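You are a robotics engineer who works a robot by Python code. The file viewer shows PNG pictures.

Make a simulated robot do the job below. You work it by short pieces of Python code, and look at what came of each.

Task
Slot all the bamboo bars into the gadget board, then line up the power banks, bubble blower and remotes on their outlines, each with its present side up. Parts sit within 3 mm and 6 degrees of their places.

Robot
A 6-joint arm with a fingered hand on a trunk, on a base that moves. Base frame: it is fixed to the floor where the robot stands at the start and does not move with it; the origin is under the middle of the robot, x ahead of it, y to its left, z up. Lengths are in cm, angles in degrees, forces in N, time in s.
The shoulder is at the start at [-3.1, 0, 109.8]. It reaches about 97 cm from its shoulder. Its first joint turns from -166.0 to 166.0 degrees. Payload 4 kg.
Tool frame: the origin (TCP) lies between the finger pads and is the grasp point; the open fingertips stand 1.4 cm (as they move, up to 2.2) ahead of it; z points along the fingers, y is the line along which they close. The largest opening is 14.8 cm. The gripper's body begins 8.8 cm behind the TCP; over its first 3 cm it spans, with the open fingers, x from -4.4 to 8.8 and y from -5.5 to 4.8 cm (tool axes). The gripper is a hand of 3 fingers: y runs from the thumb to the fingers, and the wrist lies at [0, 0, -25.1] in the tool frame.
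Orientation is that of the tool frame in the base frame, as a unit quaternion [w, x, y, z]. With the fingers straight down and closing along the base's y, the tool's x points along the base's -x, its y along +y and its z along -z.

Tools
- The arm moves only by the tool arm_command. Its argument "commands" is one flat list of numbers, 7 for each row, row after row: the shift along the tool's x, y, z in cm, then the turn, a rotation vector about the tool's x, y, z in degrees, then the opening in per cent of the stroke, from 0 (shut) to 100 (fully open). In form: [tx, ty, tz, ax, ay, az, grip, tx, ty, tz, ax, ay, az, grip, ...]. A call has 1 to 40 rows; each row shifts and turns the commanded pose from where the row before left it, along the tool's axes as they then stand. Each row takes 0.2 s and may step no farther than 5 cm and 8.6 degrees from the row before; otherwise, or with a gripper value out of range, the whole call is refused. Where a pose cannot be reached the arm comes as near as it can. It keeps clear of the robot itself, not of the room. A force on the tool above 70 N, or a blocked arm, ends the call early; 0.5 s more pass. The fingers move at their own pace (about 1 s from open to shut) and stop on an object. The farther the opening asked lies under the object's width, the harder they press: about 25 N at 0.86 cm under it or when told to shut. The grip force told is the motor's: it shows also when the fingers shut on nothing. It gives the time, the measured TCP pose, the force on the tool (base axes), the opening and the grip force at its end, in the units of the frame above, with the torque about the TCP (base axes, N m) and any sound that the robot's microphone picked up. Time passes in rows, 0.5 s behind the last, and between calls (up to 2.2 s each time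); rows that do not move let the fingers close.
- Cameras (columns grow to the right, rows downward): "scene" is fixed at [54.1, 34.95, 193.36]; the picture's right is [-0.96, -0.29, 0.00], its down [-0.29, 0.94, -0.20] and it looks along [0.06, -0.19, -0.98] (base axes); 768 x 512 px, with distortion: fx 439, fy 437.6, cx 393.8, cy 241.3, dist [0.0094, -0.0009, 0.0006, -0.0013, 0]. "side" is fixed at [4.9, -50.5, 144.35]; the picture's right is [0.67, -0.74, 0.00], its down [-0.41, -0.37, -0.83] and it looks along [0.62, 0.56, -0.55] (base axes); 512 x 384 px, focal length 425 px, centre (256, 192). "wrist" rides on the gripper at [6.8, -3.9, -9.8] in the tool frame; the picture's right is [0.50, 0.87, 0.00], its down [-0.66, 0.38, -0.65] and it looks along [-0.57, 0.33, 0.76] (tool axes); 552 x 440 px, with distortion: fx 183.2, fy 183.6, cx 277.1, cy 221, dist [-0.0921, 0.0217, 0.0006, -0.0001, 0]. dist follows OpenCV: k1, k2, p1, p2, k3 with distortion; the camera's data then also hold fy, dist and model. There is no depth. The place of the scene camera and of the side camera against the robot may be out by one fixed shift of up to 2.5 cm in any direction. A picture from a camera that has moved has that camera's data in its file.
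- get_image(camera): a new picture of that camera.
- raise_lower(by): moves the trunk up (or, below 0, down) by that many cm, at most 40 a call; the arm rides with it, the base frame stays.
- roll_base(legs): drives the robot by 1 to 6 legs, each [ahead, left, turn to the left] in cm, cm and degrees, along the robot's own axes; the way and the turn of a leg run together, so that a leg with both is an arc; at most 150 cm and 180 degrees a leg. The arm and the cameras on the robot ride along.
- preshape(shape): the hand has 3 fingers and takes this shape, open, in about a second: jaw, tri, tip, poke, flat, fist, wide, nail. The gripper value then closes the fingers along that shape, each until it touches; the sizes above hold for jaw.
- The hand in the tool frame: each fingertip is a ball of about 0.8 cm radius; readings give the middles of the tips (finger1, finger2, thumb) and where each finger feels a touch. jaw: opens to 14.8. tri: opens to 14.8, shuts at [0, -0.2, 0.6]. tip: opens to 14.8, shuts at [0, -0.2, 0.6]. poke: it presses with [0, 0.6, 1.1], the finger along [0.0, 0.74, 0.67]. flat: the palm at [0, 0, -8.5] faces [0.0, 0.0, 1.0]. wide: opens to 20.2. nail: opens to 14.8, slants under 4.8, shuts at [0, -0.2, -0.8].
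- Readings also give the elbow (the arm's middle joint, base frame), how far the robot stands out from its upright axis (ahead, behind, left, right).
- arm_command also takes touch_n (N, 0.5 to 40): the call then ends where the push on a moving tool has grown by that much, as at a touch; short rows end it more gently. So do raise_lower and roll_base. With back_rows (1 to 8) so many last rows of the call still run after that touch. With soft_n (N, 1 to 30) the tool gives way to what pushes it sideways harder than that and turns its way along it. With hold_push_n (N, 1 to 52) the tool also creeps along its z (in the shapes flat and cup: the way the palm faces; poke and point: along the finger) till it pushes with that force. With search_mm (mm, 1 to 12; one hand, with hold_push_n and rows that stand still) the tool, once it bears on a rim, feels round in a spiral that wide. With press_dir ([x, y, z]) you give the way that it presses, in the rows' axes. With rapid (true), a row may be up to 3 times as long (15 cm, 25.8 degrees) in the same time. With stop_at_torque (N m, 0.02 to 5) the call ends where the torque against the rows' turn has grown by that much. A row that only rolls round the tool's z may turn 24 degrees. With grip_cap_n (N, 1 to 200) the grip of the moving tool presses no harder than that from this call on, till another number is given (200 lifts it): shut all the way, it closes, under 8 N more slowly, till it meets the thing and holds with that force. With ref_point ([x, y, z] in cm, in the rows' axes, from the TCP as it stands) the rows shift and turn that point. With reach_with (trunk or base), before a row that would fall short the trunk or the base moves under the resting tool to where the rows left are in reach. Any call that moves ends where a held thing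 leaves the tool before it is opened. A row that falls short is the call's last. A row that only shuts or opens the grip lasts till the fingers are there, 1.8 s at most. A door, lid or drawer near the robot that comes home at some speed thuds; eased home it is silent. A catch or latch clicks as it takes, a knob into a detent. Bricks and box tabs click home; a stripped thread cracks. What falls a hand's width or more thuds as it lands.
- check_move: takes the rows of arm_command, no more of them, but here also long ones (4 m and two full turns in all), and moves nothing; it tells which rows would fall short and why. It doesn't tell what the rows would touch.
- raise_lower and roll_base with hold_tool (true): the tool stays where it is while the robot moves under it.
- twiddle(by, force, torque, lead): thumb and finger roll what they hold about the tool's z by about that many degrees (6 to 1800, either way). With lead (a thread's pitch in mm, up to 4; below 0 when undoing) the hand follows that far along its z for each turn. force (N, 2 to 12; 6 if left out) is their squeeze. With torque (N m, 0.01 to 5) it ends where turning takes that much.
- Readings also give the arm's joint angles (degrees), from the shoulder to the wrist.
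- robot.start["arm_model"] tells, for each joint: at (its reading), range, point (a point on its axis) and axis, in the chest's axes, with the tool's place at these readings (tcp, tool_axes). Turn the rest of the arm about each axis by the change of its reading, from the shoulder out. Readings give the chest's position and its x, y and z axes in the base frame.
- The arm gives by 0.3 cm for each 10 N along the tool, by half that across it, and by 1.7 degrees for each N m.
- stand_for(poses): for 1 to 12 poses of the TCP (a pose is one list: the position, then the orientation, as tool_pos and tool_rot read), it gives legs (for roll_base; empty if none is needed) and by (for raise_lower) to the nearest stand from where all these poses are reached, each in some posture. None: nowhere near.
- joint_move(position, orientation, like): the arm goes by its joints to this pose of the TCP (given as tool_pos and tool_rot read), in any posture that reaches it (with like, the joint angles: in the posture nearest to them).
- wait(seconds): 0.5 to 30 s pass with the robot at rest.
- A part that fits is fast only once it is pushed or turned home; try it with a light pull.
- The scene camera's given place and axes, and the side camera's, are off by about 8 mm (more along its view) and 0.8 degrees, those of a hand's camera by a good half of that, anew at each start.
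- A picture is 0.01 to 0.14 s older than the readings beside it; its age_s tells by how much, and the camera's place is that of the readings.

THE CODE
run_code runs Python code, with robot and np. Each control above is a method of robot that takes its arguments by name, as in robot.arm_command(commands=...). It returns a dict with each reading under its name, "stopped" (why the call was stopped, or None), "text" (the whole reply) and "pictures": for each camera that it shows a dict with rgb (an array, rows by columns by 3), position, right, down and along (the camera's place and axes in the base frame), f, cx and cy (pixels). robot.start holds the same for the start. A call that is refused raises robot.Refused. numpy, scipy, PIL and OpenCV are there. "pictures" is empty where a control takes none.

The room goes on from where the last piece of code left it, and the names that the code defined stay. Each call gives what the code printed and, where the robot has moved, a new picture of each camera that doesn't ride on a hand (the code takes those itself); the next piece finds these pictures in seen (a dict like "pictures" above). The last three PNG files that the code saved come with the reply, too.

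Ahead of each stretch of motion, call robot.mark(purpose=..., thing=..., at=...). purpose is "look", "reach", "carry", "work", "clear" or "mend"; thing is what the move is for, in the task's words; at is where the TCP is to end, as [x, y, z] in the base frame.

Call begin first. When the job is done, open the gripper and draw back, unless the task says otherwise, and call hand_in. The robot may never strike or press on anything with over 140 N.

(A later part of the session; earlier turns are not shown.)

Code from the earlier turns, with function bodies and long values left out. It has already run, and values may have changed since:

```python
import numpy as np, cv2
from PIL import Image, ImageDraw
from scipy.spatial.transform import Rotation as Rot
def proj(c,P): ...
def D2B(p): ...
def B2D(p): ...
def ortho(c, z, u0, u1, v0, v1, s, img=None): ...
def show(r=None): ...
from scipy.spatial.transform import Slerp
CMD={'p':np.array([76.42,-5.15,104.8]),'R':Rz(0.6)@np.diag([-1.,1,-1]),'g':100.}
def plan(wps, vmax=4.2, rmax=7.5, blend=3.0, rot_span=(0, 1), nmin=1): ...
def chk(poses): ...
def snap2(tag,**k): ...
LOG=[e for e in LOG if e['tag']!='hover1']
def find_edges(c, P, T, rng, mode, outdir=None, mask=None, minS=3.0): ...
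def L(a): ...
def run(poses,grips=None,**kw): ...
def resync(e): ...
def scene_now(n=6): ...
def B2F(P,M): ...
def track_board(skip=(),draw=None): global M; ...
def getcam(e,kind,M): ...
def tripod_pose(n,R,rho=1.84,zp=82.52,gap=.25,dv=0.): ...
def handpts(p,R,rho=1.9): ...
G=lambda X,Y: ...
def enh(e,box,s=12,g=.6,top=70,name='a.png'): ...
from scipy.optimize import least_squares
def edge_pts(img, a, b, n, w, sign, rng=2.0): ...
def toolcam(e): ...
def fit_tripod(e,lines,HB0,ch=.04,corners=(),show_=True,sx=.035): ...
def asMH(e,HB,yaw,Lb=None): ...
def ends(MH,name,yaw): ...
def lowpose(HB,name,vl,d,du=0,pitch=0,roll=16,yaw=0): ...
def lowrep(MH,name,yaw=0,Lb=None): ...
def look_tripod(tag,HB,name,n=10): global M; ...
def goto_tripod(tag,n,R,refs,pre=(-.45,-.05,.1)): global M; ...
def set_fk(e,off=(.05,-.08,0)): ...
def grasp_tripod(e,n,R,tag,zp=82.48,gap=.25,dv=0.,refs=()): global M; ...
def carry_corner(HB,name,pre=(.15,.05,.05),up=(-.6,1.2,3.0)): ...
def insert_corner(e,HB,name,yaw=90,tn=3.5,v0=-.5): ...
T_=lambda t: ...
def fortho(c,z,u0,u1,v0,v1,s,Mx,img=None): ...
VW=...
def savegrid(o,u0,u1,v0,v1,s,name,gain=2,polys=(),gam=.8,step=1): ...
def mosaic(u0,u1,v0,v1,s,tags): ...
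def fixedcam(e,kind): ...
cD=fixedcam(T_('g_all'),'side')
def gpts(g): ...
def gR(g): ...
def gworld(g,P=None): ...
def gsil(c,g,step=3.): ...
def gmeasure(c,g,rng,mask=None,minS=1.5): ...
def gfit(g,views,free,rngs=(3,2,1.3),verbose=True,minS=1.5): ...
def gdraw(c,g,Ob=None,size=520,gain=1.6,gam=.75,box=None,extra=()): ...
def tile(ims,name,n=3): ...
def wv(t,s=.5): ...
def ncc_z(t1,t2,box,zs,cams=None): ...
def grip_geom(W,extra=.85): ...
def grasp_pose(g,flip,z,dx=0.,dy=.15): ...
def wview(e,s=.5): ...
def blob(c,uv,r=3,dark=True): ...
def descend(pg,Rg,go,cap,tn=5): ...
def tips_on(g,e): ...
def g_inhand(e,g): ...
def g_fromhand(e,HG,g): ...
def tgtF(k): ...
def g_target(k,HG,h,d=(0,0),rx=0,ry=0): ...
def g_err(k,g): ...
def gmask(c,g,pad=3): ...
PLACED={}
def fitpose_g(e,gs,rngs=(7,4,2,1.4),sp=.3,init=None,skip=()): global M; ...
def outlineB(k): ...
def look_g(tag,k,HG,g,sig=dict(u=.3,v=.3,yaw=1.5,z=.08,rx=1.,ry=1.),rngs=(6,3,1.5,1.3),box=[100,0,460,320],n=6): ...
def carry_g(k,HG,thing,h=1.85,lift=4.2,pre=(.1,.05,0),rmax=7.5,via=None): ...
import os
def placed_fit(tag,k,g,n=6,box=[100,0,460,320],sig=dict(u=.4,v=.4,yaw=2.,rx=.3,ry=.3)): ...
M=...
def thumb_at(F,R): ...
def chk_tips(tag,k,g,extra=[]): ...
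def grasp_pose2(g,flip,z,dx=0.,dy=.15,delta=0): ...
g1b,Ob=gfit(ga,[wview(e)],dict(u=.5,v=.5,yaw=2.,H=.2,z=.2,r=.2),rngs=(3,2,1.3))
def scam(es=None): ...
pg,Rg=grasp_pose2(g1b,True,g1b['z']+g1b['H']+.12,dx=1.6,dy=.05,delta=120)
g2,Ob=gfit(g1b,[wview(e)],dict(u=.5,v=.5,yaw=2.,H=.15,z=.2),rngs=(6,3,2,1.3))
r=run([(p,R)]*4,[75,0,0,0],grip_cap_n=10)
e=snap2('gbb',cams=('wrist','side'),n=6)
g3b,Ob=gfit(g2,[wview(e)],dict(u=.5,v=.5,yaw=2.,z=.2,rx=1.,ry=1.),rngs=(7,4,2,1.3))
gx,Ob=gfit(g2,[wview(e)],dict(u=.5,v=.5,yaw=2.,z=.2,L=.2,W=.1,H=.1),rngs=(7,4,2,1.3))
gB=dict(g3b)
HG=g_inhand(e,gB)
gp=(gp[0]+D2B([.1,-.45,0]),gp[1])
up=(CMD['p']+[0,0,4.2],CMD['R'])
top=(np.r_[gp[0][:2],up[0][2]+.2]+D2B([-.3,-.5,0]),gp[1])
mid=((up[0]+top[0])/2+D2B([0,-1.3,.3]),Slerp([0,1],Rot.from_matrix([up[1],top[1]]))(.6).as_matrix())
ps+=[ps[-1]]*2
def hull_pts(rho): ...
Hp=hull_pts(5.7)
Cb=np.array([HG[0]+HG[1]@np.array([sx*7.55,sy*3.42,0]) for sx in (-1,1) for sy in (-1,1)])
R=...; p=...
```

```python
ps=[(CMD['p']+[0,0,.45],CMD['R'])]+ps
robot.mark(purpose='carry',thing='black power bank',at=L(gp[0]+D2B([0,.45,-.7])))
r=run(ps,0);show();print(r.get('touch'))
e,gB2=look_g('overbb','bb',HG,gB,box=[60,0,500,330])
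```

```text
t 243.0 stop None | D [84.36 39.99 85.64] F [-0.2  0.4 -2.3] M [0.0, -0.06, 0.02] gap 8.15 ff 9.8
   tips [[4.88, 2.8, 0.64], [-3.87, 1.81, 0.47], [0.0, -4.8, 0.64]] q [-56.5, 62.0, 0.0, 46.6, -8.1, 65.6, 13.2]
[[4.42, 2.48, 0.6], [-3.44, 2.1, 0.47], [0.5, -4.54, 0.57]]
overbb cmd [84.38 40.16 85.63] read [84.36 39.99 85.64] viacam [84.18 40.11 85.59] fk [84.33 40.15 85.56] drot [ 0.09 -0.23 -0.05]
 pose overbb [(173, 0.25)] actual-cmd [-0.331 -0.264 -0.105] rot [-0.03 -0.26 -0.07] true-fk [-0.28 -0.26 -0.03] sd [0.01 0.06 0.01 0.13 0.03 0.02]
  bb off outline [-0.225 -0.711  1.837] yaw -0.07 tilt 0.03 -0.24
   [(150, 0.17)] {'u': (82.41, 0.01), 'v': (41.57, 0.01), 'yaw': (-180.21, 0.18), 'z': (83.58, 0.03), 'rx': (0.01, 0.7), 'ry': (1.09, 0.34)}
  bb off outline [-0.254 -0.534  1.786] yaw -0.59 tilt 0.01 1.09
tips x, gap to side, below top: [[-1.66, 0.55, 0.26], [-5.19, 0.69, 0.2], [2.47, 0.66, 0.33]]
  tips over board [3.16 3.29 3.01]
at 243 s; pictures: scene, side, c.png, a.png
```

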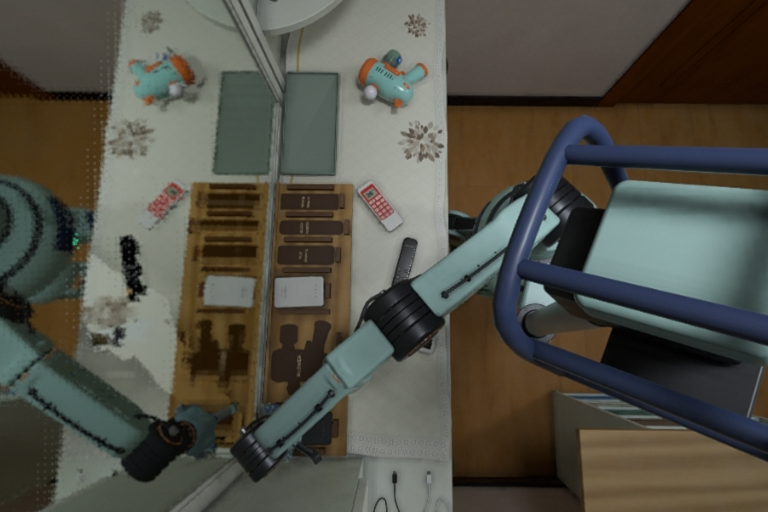

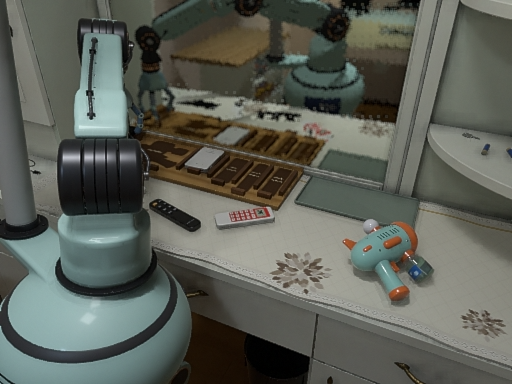

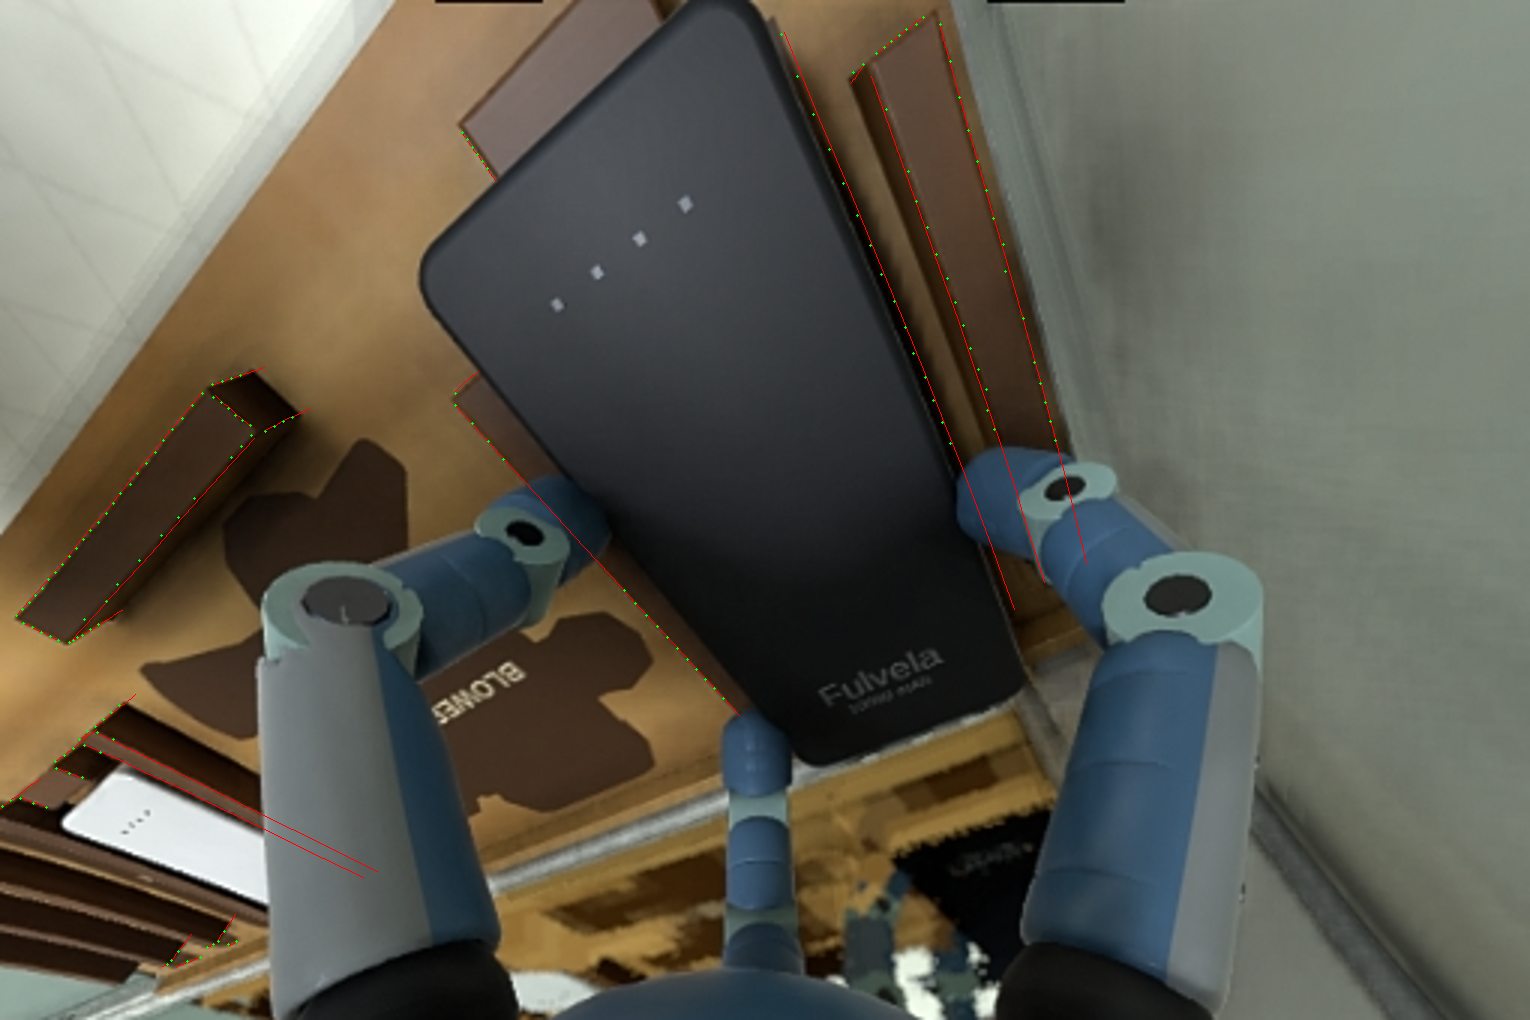

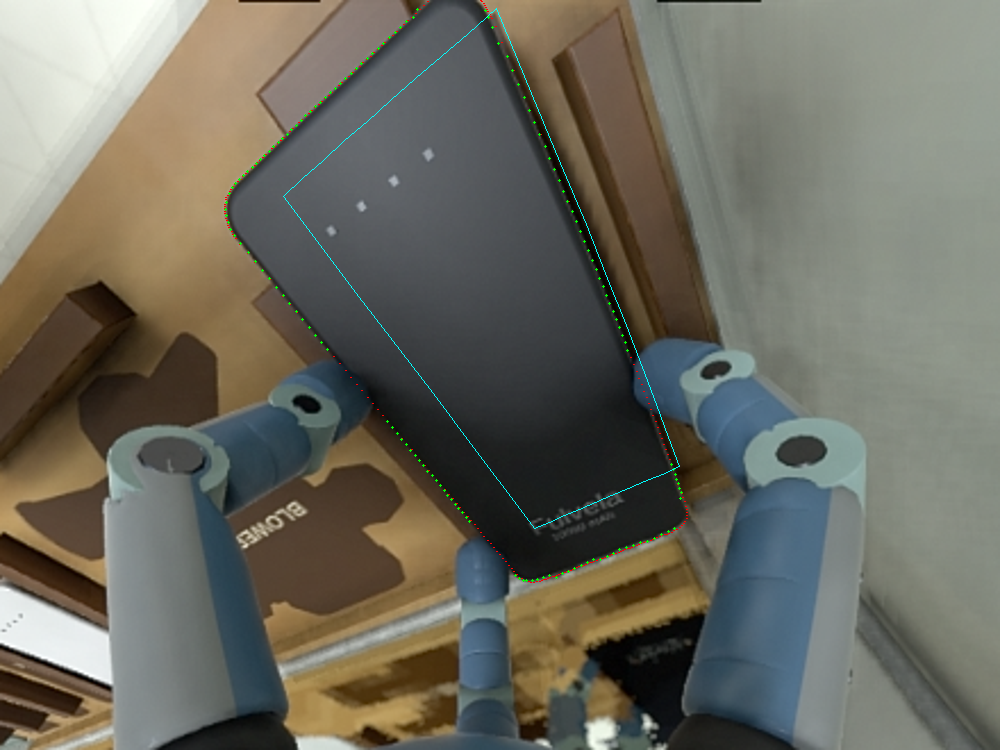

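```python
def tips_h(p,R,T): return (p+np.array(T)@R.T)[:,2]-M['zb']
def lower_target(k,HG,e,tipmin,d=(0,0),rx=0,ry=0):
    gp=g_target(k,HG,1.2,d=d,rx=rx,ry=ry);T=np.array(e['state']['fingertips']);T[:,2]=.6
    h=tips_h(gp[0],gp[1],T);gp=(gp[0]+[0,0,tipmin-h.min()],gp[1]);print('bottom %.2f'%(1.2+tipmin-h.min()),'tips',np.round(h+tipmin-h.min(),2),'move',np.round(B2D(gp[0]-CMD['p']),2),np.round(B2D(np.degrees(Rot.from_matrix(gp[1]@CMD['R'].T).as_rotvec())),2));return gp
resync(e);HG=g_inhand(e,gB2)
gp=lower_target('bb',HG,e,2.5,d=(0,.05),rx=0,ry=.2)
ps=plan([(gp[0]+[0,0,.3],gp[1]),gp],vmax=.4,blend=.2,nmin=3);ps+=[ps[-1]]
r=run(ps,0,grip_cap_n=6);show();print(r.get('touch'))
e,gB3=look_g('lowbb','bb',HG,gB2,box=[60,0,500,330]);os.remove('c.png')
```

```text
bottom 1.21 tips [2.59 2.5  2.51] move [ 0.3   0.6  -0.61] [0.01 0.89 0.59]
t 244.4 stop None | D [84.81 40.81 84.93] F [-0.2  1.  -2.2] M [-0.04, -0.03, -0.04] gap 8.29 ff 6.6
   tips [[4.88, 2.8, 0.64], [-3.94, 1.97, 0.56], [-0.02, -4.95, 0.61]] q [-56.5, 65.7, 0.0, 40.0, -7.3, 69.3, 12.1]
[[4.39, 2.52, 0.63], [-3.34, 2.2, 0.62], [0.49, -4.48, 0.61]]
lowbb cmd [84.34 40.5  84.92] read [84.81 40.81 84.93] viacam [84.72 40.76 84.84] fk [84.7  40.89 84.91] drot [-0.16  0.2  -0.2 ]
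 pose lowbb [(197, 0.35)] actual-cmd [ 0.087  0.101 -0.097] rot [-0.21  0.13 -0.18] true-fk [-0.27 -0.29 -0.08] sd [0.01 0.06 0.01 0.13 0.03 0.02]
  bb off outline [0.089 0.148 1.107] yaw -0.18 tilt 0.21 0.07
   [(144, 0.17)] {'u': (82.72, 0.01), 'v': (42.25, 0.01), 'yaw': (-179.84, 0.18), 'z': (82.82, 0.03), 'rx': (0.03, 0.68), 'ry': (-0.29, 0.34)}
  bb off outline [0.059 0.146 1.029] yaw -0.22 tilt 0.03 -0.29
tips x, gap to side, below top: [[-1.67, 0.55, 0.19], [-5.38, 0.66, 0.17], [2.57, 0.75, 0.23]]
  tips over board [2.44 2.44 2.42]
at 244 s; pictures: scene, side, a.png
```

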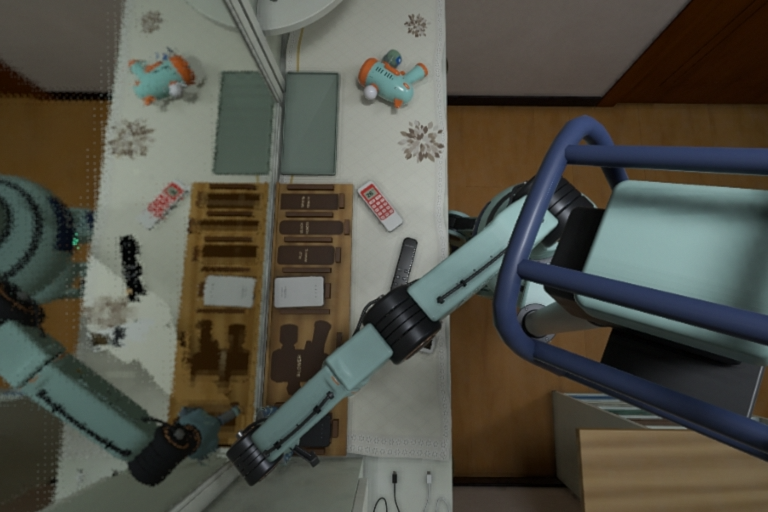

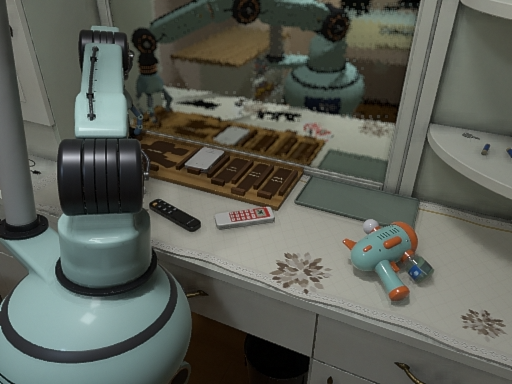

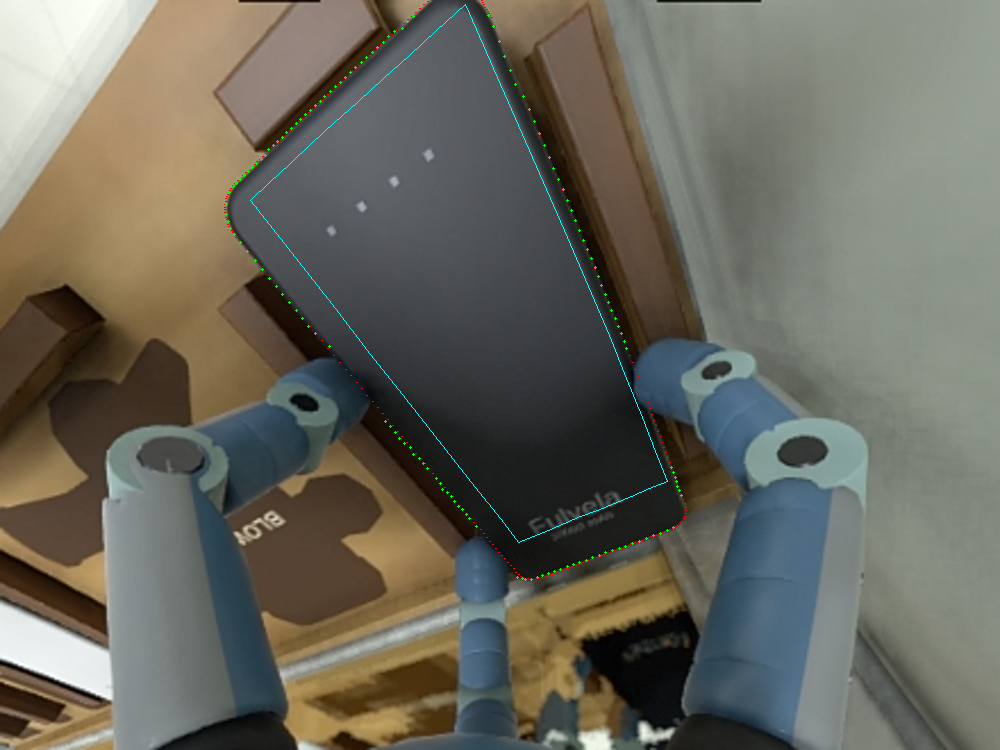

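```python
p=CMD['p']+D2B([-.03,-.07,.02]);R=CMD['R']
robot.mark(purpose='clear',thing='black power bank',at=L(p))
r=run([(p,R)]*4,[0,73,73,73]);show();print(r.get('touch'))
track_board(skip=['o1'])
e,gP=placed_fit('relbb','bb',gB3,box=[60,0,500,330])
```

```text
t 246.1 stop None | D [84.68 40.67 85.  ] F [ 0.3  0.  -0.3] M [-0.01, 0.01, -0.01] gap 10.9 ff 0.0
   tips [[5.42, 3.06, 0.68], [-5.4, 3.1, 0.7], [0.02, -6.11, 0.57]] q [-56.4, 65.5, 0.0, 40.5, -7.2, 69.1, 12.1]
None
 board [(155, 0.1)] Fx 0.072 Fy 1.167 dyaw 0.193 [0.036 0.022 0.082]
relbb cmd [84.31 40.43 84.94] read [84.68 40.67 85.  ] viacam [84.61 40.82 84.95] fk [84.64 40.74 84.86] drot [-0.12  0.31 -0.2 ]
 pose relbb [(210, 0.38)] actual-cmd [ 0.023  0.149 -0.031] rot [-0.05  0.2  -0.17] true-fk [-0.3  -0.17  0.05] sd [0.01 0.05 0.01 0.12 0.02 0.02]
   [(180, 0.19)] {'u': (82.66, 0.01), 'v': (42.15, 0.01), 'yaw': (-178.71, 0.14), 'rx': (0.01, 0.28), 'ry': (-0.02, 0.25)}
  bb off outline [ 0.036  0.03  -0.   ] yaw 0.86 tilt 0.01 -0.02
at 246 s; pictures: scene, side, a.png
```

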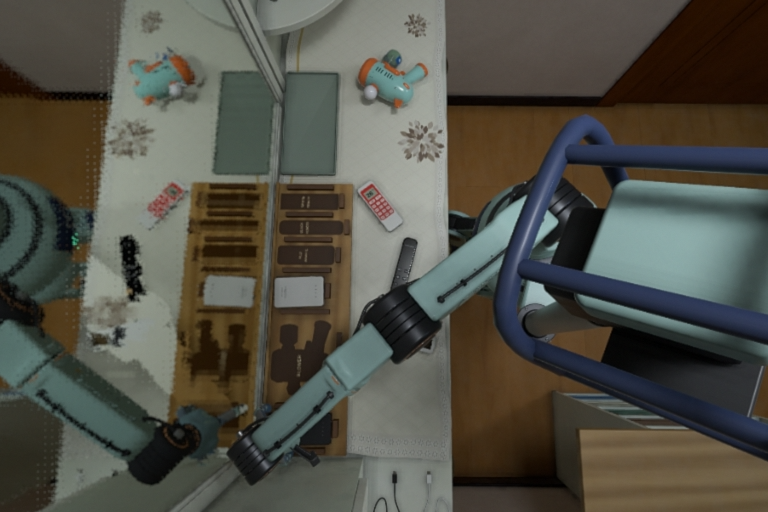

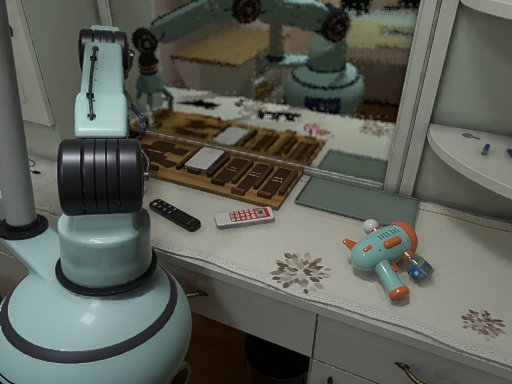

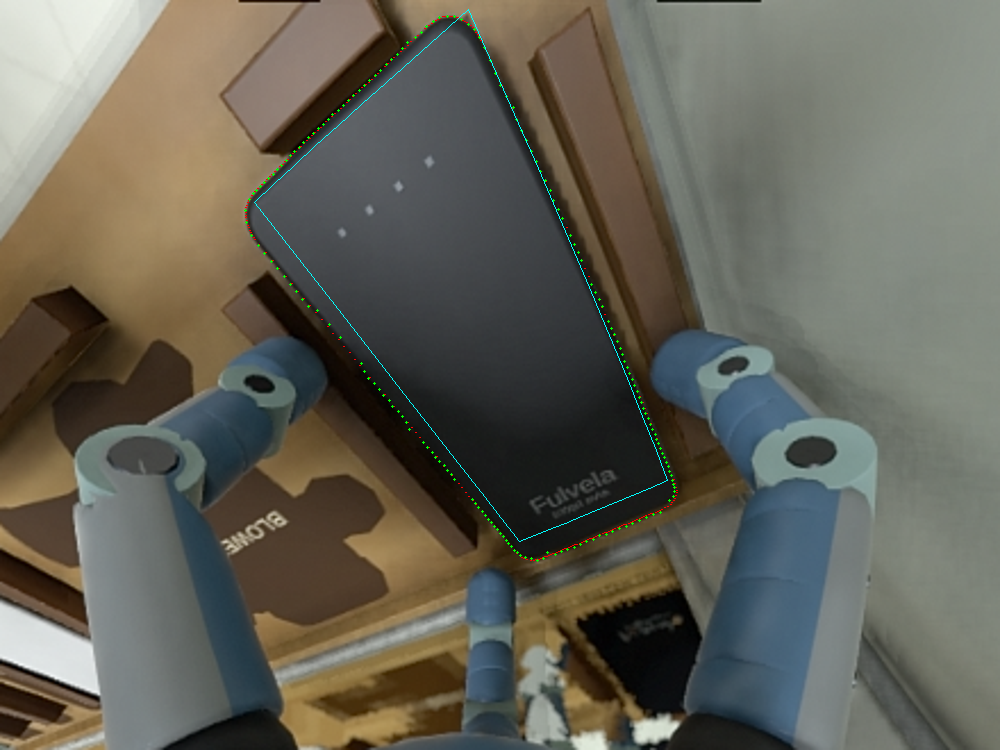

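```python
PLACED['bb']=gP
es=scene_now(8);c=scam({'tag':'sc','scene':es})
o=ortho(c,83.8,50,74,-60,-36,40);savegrid(o,50,74,-60,-36,40,'a.png',gain=1.5,gam=.8)
o=mosaic(72,92,13,37,45,list(VW));savegrid(o,72,92,13,37,45,'b.png',gain=2.2)
ims=[]
sd=np.mean([robot.get_image(camera='side')['pictures']['side']['rgb'].astype(float) for _ in range(6)],0)
ims.append(Image.fromarray(np.clip(sd[205:315,335:445]*1.4,0,255).astype(np.uint8)).resize((660,660),Image.BICUBIC))
for t in ['stand','hov9','hov12','hovwb','hov8']:
    x=T_(t)
    try: cw=getcam(x,'wrist',M)
    except Exception as ex: cw=x['wrist']
    q=proj(cw,D2B([62,-48,84]));d=np.linalg.norm(D2B([62,-48,84])-cw['position']);print(t,q,d,np.round(B2D(cw['position']),1))
    h=int(183*12/d)+10;ims.append(Image.fromarray(np.clip(cw['rgb']*1.3,0,255).astype(np.uint8)).crop([int(q[0]-h),int(q[1]-h),int(q[0]+h),int(q[1]+h)]).resize((660,660),Image.BICUBIC))
tile(ims,'c.png',3)
```

```text
stand [116.73184715   0.86954736] 36.58419000753204 [ 64.2 -28.6 115. ]
hov9 [ 22062.56162045 -49883.42533504] 15.336553630772448 [ 72.9 -48.8  94.8]
hov12 [-838.10478724 -313.15988727] 19.329610545784664 [ 76.7 -40.3  94. ]
hovwb [359.45108186 305.56593792] 30.638886003976257 [ 60.9 -19.6  95.4]
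hov8 [ 3.29781411e+21 -1.01427182e+22] 19.330229554302857 [ 77.6 -46.   95.2]
Traceback (most recent call last):
  File "code156", line 13, in <module>
    h=int(183*12/d)+10;ims.append(Image.fromarray(np.clip(cw['rgb']*1.3,0,255).astype(np.uint8)).crop([int(q[0]-h),int(q[1]-h),int(q[0]+h),int(q[1]+h)]).resize((660,660),Image.BICUBIC))
                                  ~~~~~~~~~~~~~~~~~~~~~~~~~~~~~~~~~~~~~~~~~~~~~~~~~~~~~~~~~~~~~~~~~~~^^^^^^^^^^^^^^^^^^^^^^^^^^^^^^^^^^^^^^^^^^^^^^^^^^^
OverflowError: Python int too large to convert to C long
at 246 s; pictures: a.png, b.png
```

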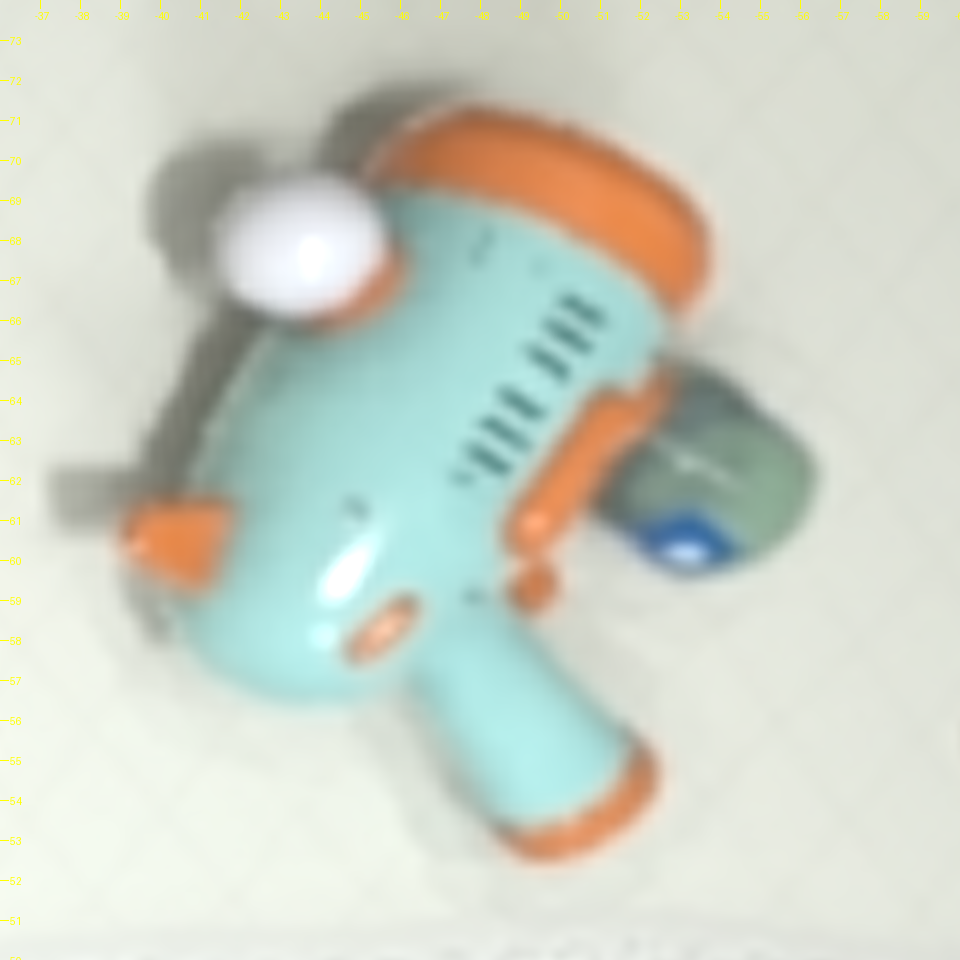

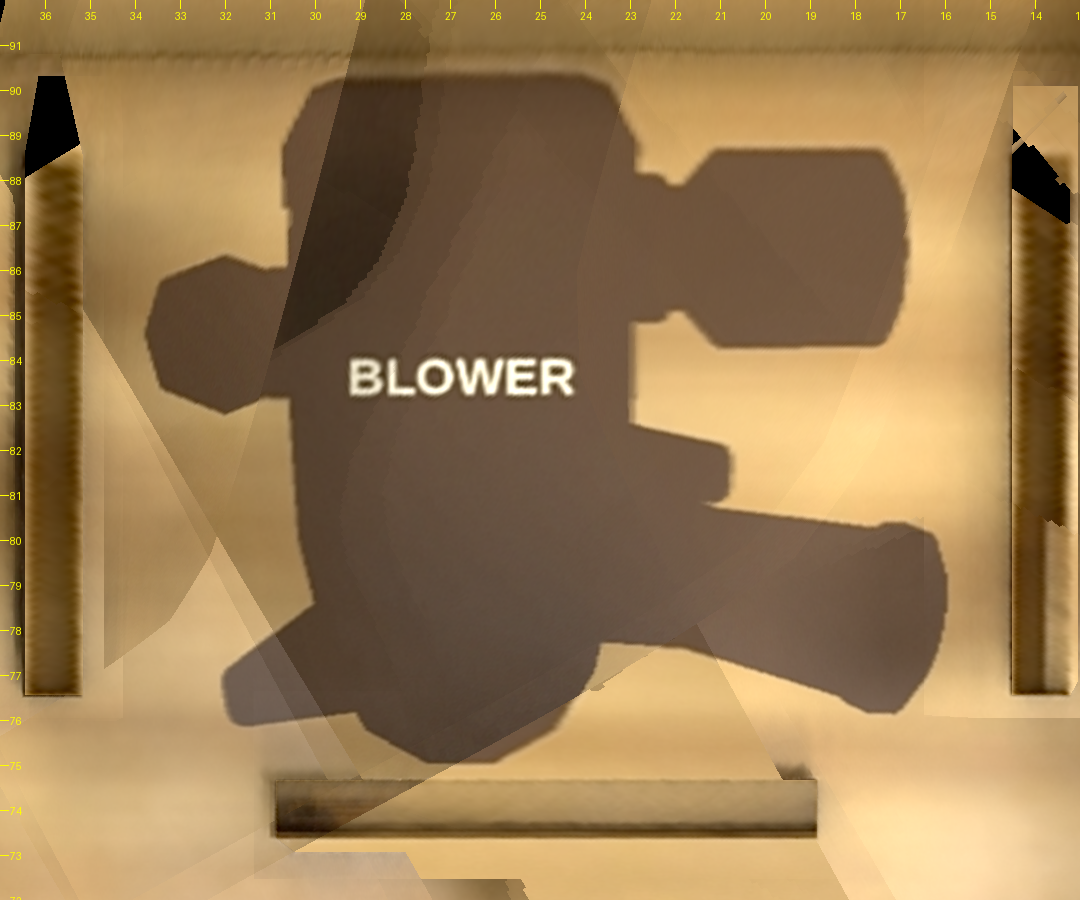

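```python
ims=ims[:1]
def lookat(cw,P,half,size=660,up=None,gain=1.3):
    # re-project to a pinhole view aimed at P
    o=np.array(cw['position']);a=P-o;d=np.linalg.norm(a);a/=d;up=np.array([0,0,1.]) if up is None else up
    r_=np.cross(a,up);r_/=np.linalg.norm(r_);dn=np.cross(a,r_);t=np.linspace(-half,half,size);X,Y=np.meshgrid(t,t)
    Q=P+X[...,None]*r_+Y[...,None]*dn;m=np.clip(np.nan_to_num(proj(cw,Q)),-1e4,1e4).astype(np.float32)
    ok=((Q-o)@np.array(cw['along']))/np.linalg.norm(Q-o,axis=-1)>.4;m[~ok]=-100
    return Image.fromarray(np.clip(cv2.remap(cw['rgb'].astype(np.float32),m[...,0],m[...,1],cv2.INTER_CUBIC)*gain,0,255).astype(np.uint8))
Pb=D2B([62,-48,84])
for x in LOG:
    if 'wrist' not in x: continue
    try: cw=getcam(x,'wrist',M)
    except Exception as ex: cw=x['wrist']
    w=Pb-np.array(cw['position']);d=np.linalg.norm(w)
    if w@np.array(cw['along'])/d>.55 and d<45:
        q=proj(cw,Pb)
        if -10<q[0]<560 and -10<q[1]<330: print(x['tag'],np.round(q),round(d,1),np.round(B2D(cw['position']),1));ims.append(lookat(cw,Pb,12))
print(len(ims))
tile(ims[:6],'c.png',3)
```

```text
hovwb [359. 306.] 30.6 [ 60.9 -19.6  95.4]
prewb [366. 328.] 29.6 [ 60.7 -19.6  92.3]
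gwb [366. 329.] 29.7 [ 60.7 -19.5  92.3]
4
at 246 s; pictures: c.png
```

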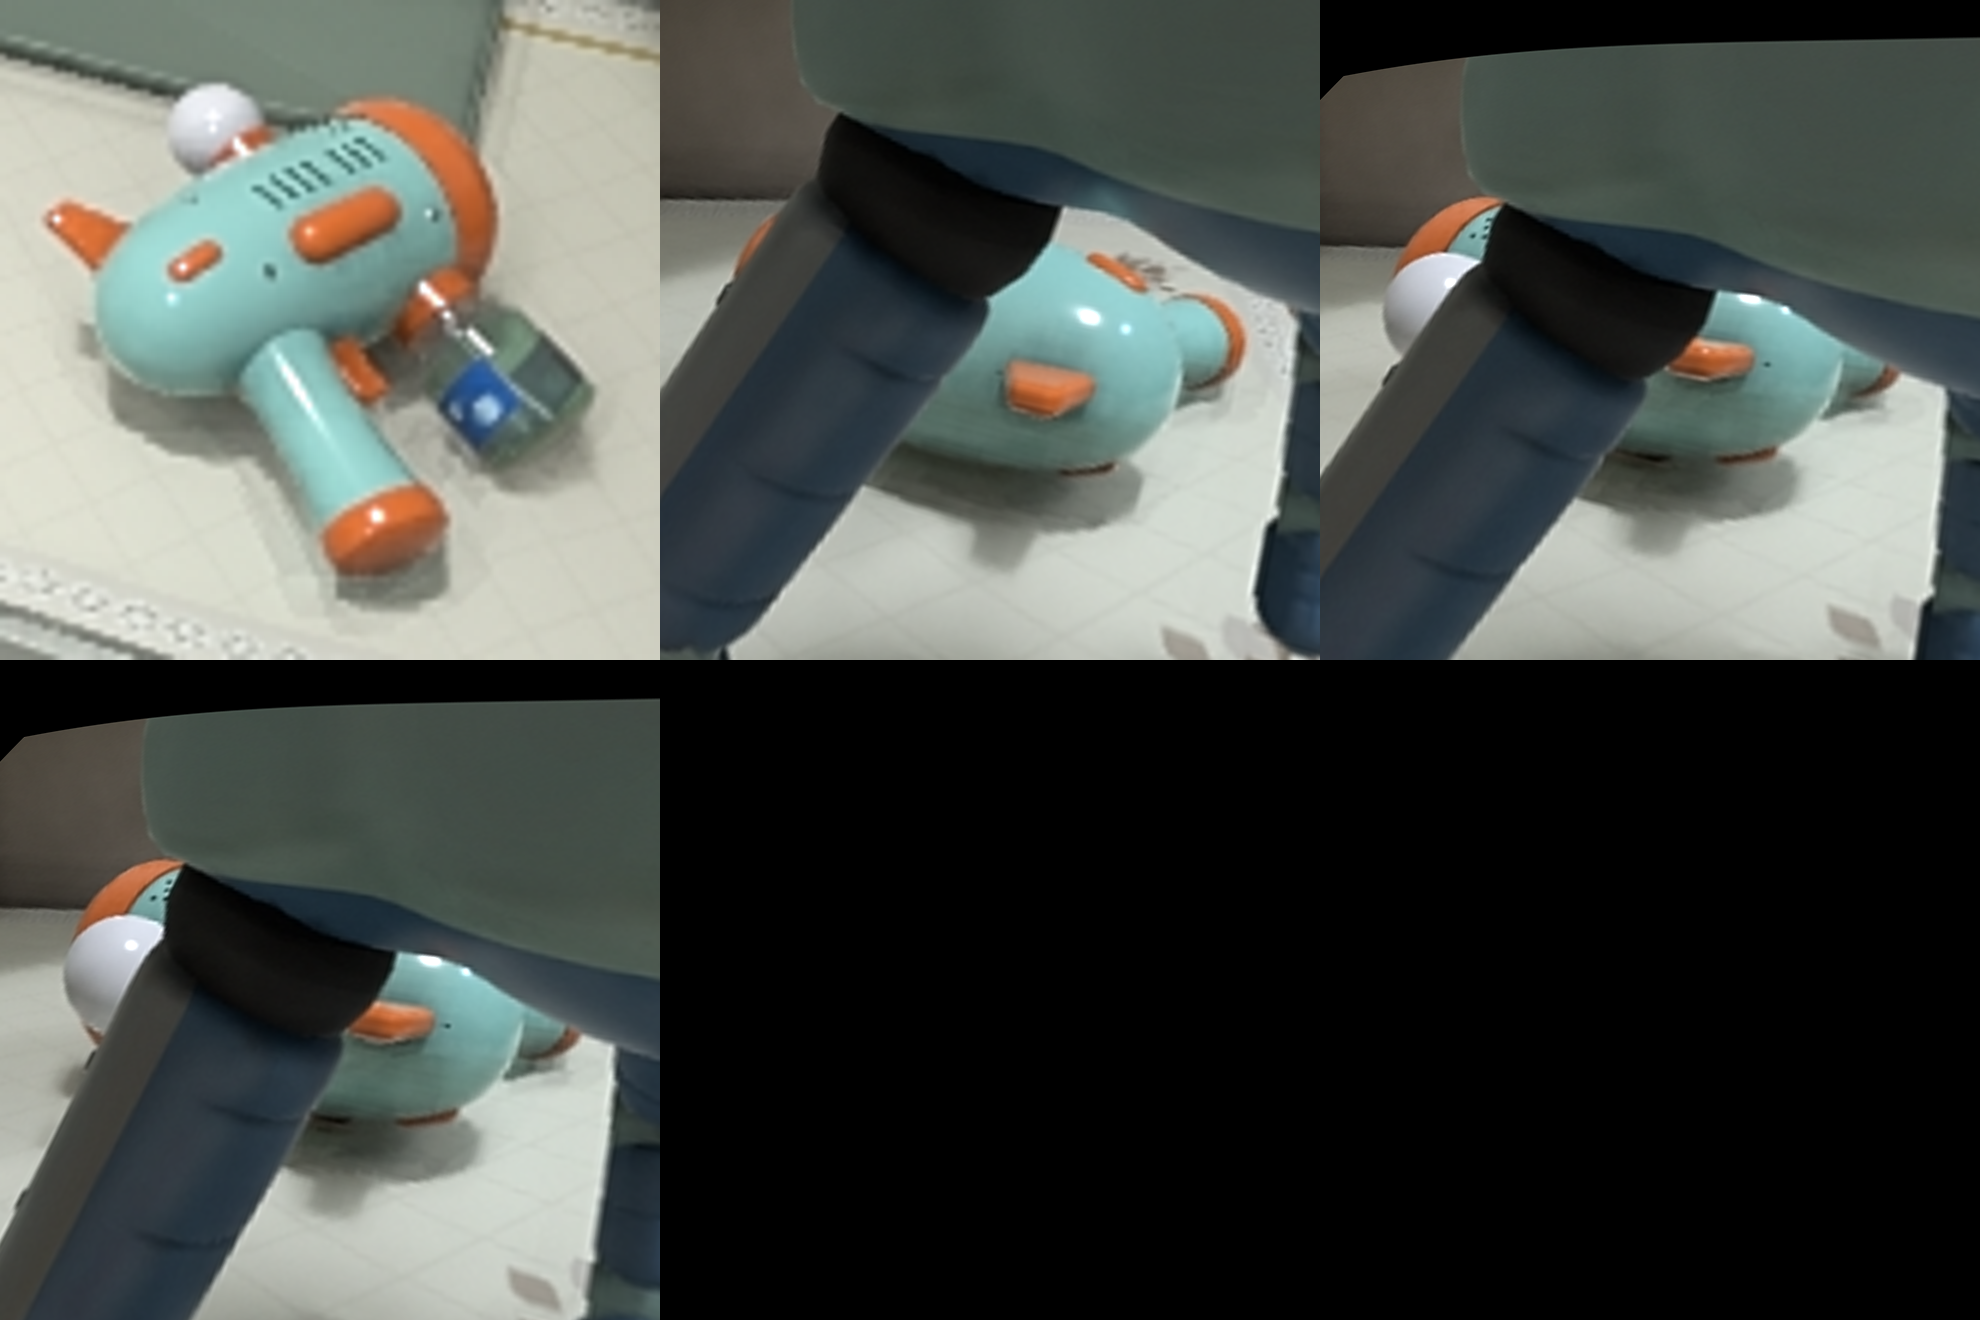

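```python
from scipy.spatial import ConvexHull
AN=np.linspace(0,2*np.pi,48,endpoint=False);CA,SA=np.cos(AN),np.sin(AN)
def ring_x(x,r,k): return np.c_[np.full(48,x),r*CA,r*k*SA]
def bparts(b):
    P={};k=b['kz']
    th=np.linspace(.03,np.pi/2,22);t=np.cos(th)**(2/b['p']);rr=np.sin(th)**(2/b['p'])
    P['body']=np.concatenate([ring_x(2.5-(2.5-b['xt'])*a,b['R']*r,k) for a,r in zip(t,rr)]+[ring_x(b['xr']+.2,b['R'],k)])
    th=np.linspace(0,np.pi/2,7)
    P['ring']=np.concatenate([ring_x(b['xr'],b['Rr']-.08,k)]+[ring_x(5.4+(b['xn']-5.4)*np.sin(a),b['Rr']-b['dr']*(1-np.cos(a)),k) for a in th])
    ph=np.linspace(.1,np.pi-.1,18);P['ball']=np.concatenate([ring_x(np.cos(a),np.sin(a),1) for a in ph])*b['br']+[b['bx'],b['by'],0]
    P['fin']=np.array([[x+b['fx'],y+(b['fy'] if y>4 else 0),s*h] for x,y,h in [(-6.45,2.2,.55),(-3.35,2.2,.55),(-6.75,5.0,.4),(-6.6,5.2,.3),(-5.75,5.15,.35)] for s in(-1,1)])
    ax=np.array([-.15,-.99,0]);ex=np.array([.99,-.15,0]);c1=np.array([b['hx'],b['hy'],0])
    rg=lambda c,w:c+w*CA[:,None]*ex+w*b['hk']*SA[:,None]*np.array([0,0,1])
    P['handle']=np.concatenate([rg(c1-ax*6,b['hw0']),rg(c1,b['hw1'])])
    P['cap']=np.concatenate([rg(c1+ax*s,b['cw']*w) for s,w in[(0,.98),(.35,1),(.75,.96),(1.05,.85),(1.3,.5)]])
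    P['bottle']=np.concatenate([np.c_[3.8+w*CA,np.full(48,y),w*SA] for y,w in[(-4.8,1.4),(-5.6,2.2),(-9.4,2.2),(-9.9,1.2)]])
    P['collar']=np.concatenate([np.c_[1.88+1.45*CA,np.full(48,y),1.45*SA] for y in(3.2,4.25)])
    P['neck']=np.concatenate([np.c_[3.8+1.65*CA,np.full(48,y),1.65*SA] for y in(-3.2,-4.6)])
    P['trig']=np.array([[x,y,s*.6] for x,y in[(-1.85,-3.5),(-.1,-3.6),(-1.8,-6.0),(-.6,-6.0)] for s in(-1,1)])
    return P
def bworld(b): return {k:gworld(b,v) for k,v in bparts(b).items()}
def hull_sil(c,P,step=2.5):
    w=P.mean(0)-c['position'];w/=np.linalg.norm(w);e1=np.cross(w,[.3,.5,.1]);e1/=np.linalg.norm(e1);e2=np.cross(w,e1);D_=P-c['position']
    n2=np.c_[D_@e1,D_@e2]/(D_@w)[:,None];h=cv2.convexHull((n2*1000).astype(np.float32),returnPoints=False)[:,0];q=proj(c,P[h]);l=np.clip(np.nan_to_num(np.linalg.norm(q-np.roll(q,-1,0),axis=1),nan=60),1e-3,100)
    S=np.r_[0,np.cumsum(l)];s=np.arange(step/2,S[-1],step);k=np.clip(np.searchsorted(S,s)-1,0,len(h)-1);return h[k],np.roll(h,-1)[k],(s-S[k])/l[k]
def occl(o,A,Ph,pad=.03):
    E=ConvexHull(Ph).equations;a=E[:,:3]@o+E[:,3]-pad;d=(A-o)@E[:,:3].T
    with np.errstate(divide='ignore',invalid='ignore'): t=-a/d
    t0=np.where(d<0,t,-np.inf).max(1);t1=np.where(d>0,t,np.inf).min(1);return (t0<t1)&(t0<1)&(t1>0)
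USE=['body','ring','ball','fin','handle','cap']
def bsil(c,b,step=2.5,use=USE):
    W=bworld(b);o=np.array(c['position']);out={}
    for k in use:
        i,j,t=hull_sil(c,W[k],step);A=W[k][i]+t[:,None]*(W[k][j]-W[k][i]);ok=np.ones(len(A),bool)
        for k2 in W:
            if k2!=k: ok&=~occl(o,A,W[k2])
        out[k]=(i[ok],j[ok],t[ok])
    # colour border of the ring
    P=W['ring'];n=P[:48]-P[:48].mean(0);n/=np.linalg.norm(n,axis=1,keepdims=True);d=o-P[:48];d/=np.linalg.norm(d,axis=1,keepdims=True);i=np.where((n*d).sum(1)>.25)[0];ok=np.ones(len(i),bool)
    for k2 in('ball','bottle','neck','collar'): ok&=~occl(o,P[i],W[k2])
    i=i[ok]
    if 'ring' in use: out['ring']=tuple(np.r_[a,b_] for a,b_ in zip(out['ring'],(i,(i+1)%48,np.zeros(len(i)))))
    return W,out
def bmeasure(c,b,rng,mask,minS=2.5,use=USE):
    W,S=bsil(c,b,use=use);O={}
    for k,(i,j,t) in S.items():
        if len(i)==0: continue
        P=W[k];A=P[i]+t[:,None]*(P[j]-P[i]);T=P[j]-P[i];T/=np.linalg.norm(T,axis=1,keepdims=True)
        ok,q,n,st=find_edges(c,A,T,rng,'rgb',None,mask,minS)
        if ok.any(): O[k]=(i[ok],j[ok],t[ok],q[ok],n[ok])
    return O
def bfit(b,views,free,rngs=(4,2.5,1.5),verbose=True,use=USE,mu0=None):
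    b=dict(b);names=list(free);mu=np.array([(mu0 or b).get(k,b.get(k,0.)) for k in names]);sg=np.array([free[k] for k in names])
    for rng in rngs:
        Ob=[bmeasure(c,b,max(1.2,rng*rs),m,use=use) for c,m,s_,rs in views]
        def parts(x):
            b2=dict(b);b2.update(zip(names,x));W=bworld(b2)
            return [[np.sum((proj(v[0],W[k][i]+t[:,None]*(W[k][j]-W[k][i]))-q)*n,1) for k,(i,j,t,q,n) in O.items()] for v,O in zip(views,Ob)]
        def rr(x): return np.concatenate([np.sign(a)*np.sqrt(np.log1p((a/v[2])**2))*min(1,(10/len(a))**.5) for A,v in zip(parts(x),views) for a in A]+[(x-mu)/sg])
        s=least_squares(rr,np.array([b.get(k,0.) for k in names]),max_nfev=12);b.update(zip(names,map(float,s.x)))
    sd=np.sqrt(np.diag(np.linalg.inv(s.jac.T@s.jac)))
    if verbose: print('  ',[{k:(len(a),round(float(np.median(abs(a))),2)) for k,a in zip(O,A)} for A,O in zip(parts(s.x),Ob)]);print('  ',{k:(round(b[k],2),round(float(d),2)) for k,d in zip(names,sd)})
    return b,Ob
def bdraw(c,b,O=None,size=660,gain=1.3,box=None,extra=(),use=None):
    W,S=bsil(c,b,.8,use=use or USE+['bottle','trig']);q=np.concatenate([proj(c,W[k][i]+t[:,None]*(W[k][j]-W[k][i])) for k,(i,j,t) in S.items() if len(i)]);Hh,Ww=c['rgb'].shape[:2];q=q[np.isfinite(q).all(1)&(abs(q)<2000).all(1)]
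    if box is None:
        qq=q[(q[:,0]>0)&(q[:,0]<Ww)&(q[:,1]>0)&(q[:,1]<Hh)];m=(qq.min(0)+qq.max(0))/2;h=(qq.max(0)-qq.min(0)).max()/2+6;box=[int(m[0]-h),int(m[1]-h),int(m[0]-h)+int(2*h),int(m[1]-h)+int(2*h)]
    s=size/(box[2]-box[0]);im=Image.fromarray(np.clip(255*(np.clip(c['rgb']*gain,0,255)/255)**.8,0,255).astype(np.uint8)).crop(box).resize((size,int(round((box[3]-box[1])*s))),Image.BICUBIC);d=ImageDraw.Draw(im);f=lambda p:(p-box[:2]+.5)*s-.5
    for p in f(q): d.rectangle([p[0],p[1],p[0]+1,p[1]+1],fill=(255,0,255))
    for k in (O or {}):
        for p in f(O[k][3]): d.ellipse([p[0]-1,p[1]-1,p[0]+1,p[1]+1],fill=(0,120,0))
    for pl in extra: d.line([tuple(p) for p in f(proj(c,pl))],fill=(0,255,255))
    return im
B0=dict(u=63.6,v=-46.9,z=84.3,yaw=-30.,rx=8.,ry=0.,kz=1.,p=2.7,xt=-7.65,R=3.78,xr=4.65,Rr=3.93,xn=7.65,dr=1.2,br=1.77,bx=1.88,by=5.22,fx=0.,fy=0.,hx=-4.35,hy=-9.35,hk=.9,hw0=1.5,hw1=1.9,cw=2.08)
cSc=scam({'tag':'sc','scene':es});cSd=dict(cD);cSd['rgb']=sd
VB=[(cSc,None,.3,.5),(cSd,None,.4,1.)]
b1,Ob=bfit(B0,VB,dict(u=1,v=1,z=.5,yaw=5,rx=6,ry=3),rngs=(6,5,4,2.5,1.5))
x=T_('hovwb');cw=getcam(x,'wrist',M)
tile([bdraw(cSc,b1,Ob[0]),bdraw(cSd,b1,Ob[1]),bdraw(cw,b1)],'a.png',3)
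```

```text
[{'body': (22, 0.58), 'ring': (24, 0.42), 'ball': (12, 0.41), 'fin': (8, 0.14), 'handle': (4, 0.2), 'cap': (2, 0.27)}, {'body': (22, 0.88), 'ring': (17, 0.58), 'ball': (8, 0.82), 'fin': (7, 0.08), 'handle': (18, 0.57), 'cap': (13, 0.4)}]
   {'u': (63.27, 0.03), 'v': (-46.78, 0.02), 'z': (84.19, 0.04), 'yaw': (-31.05, 0.21), 'rx': (3.98, 0.34), 'ry': (-0.01, 0.4)}
at 246 s; pictures: a.png
```

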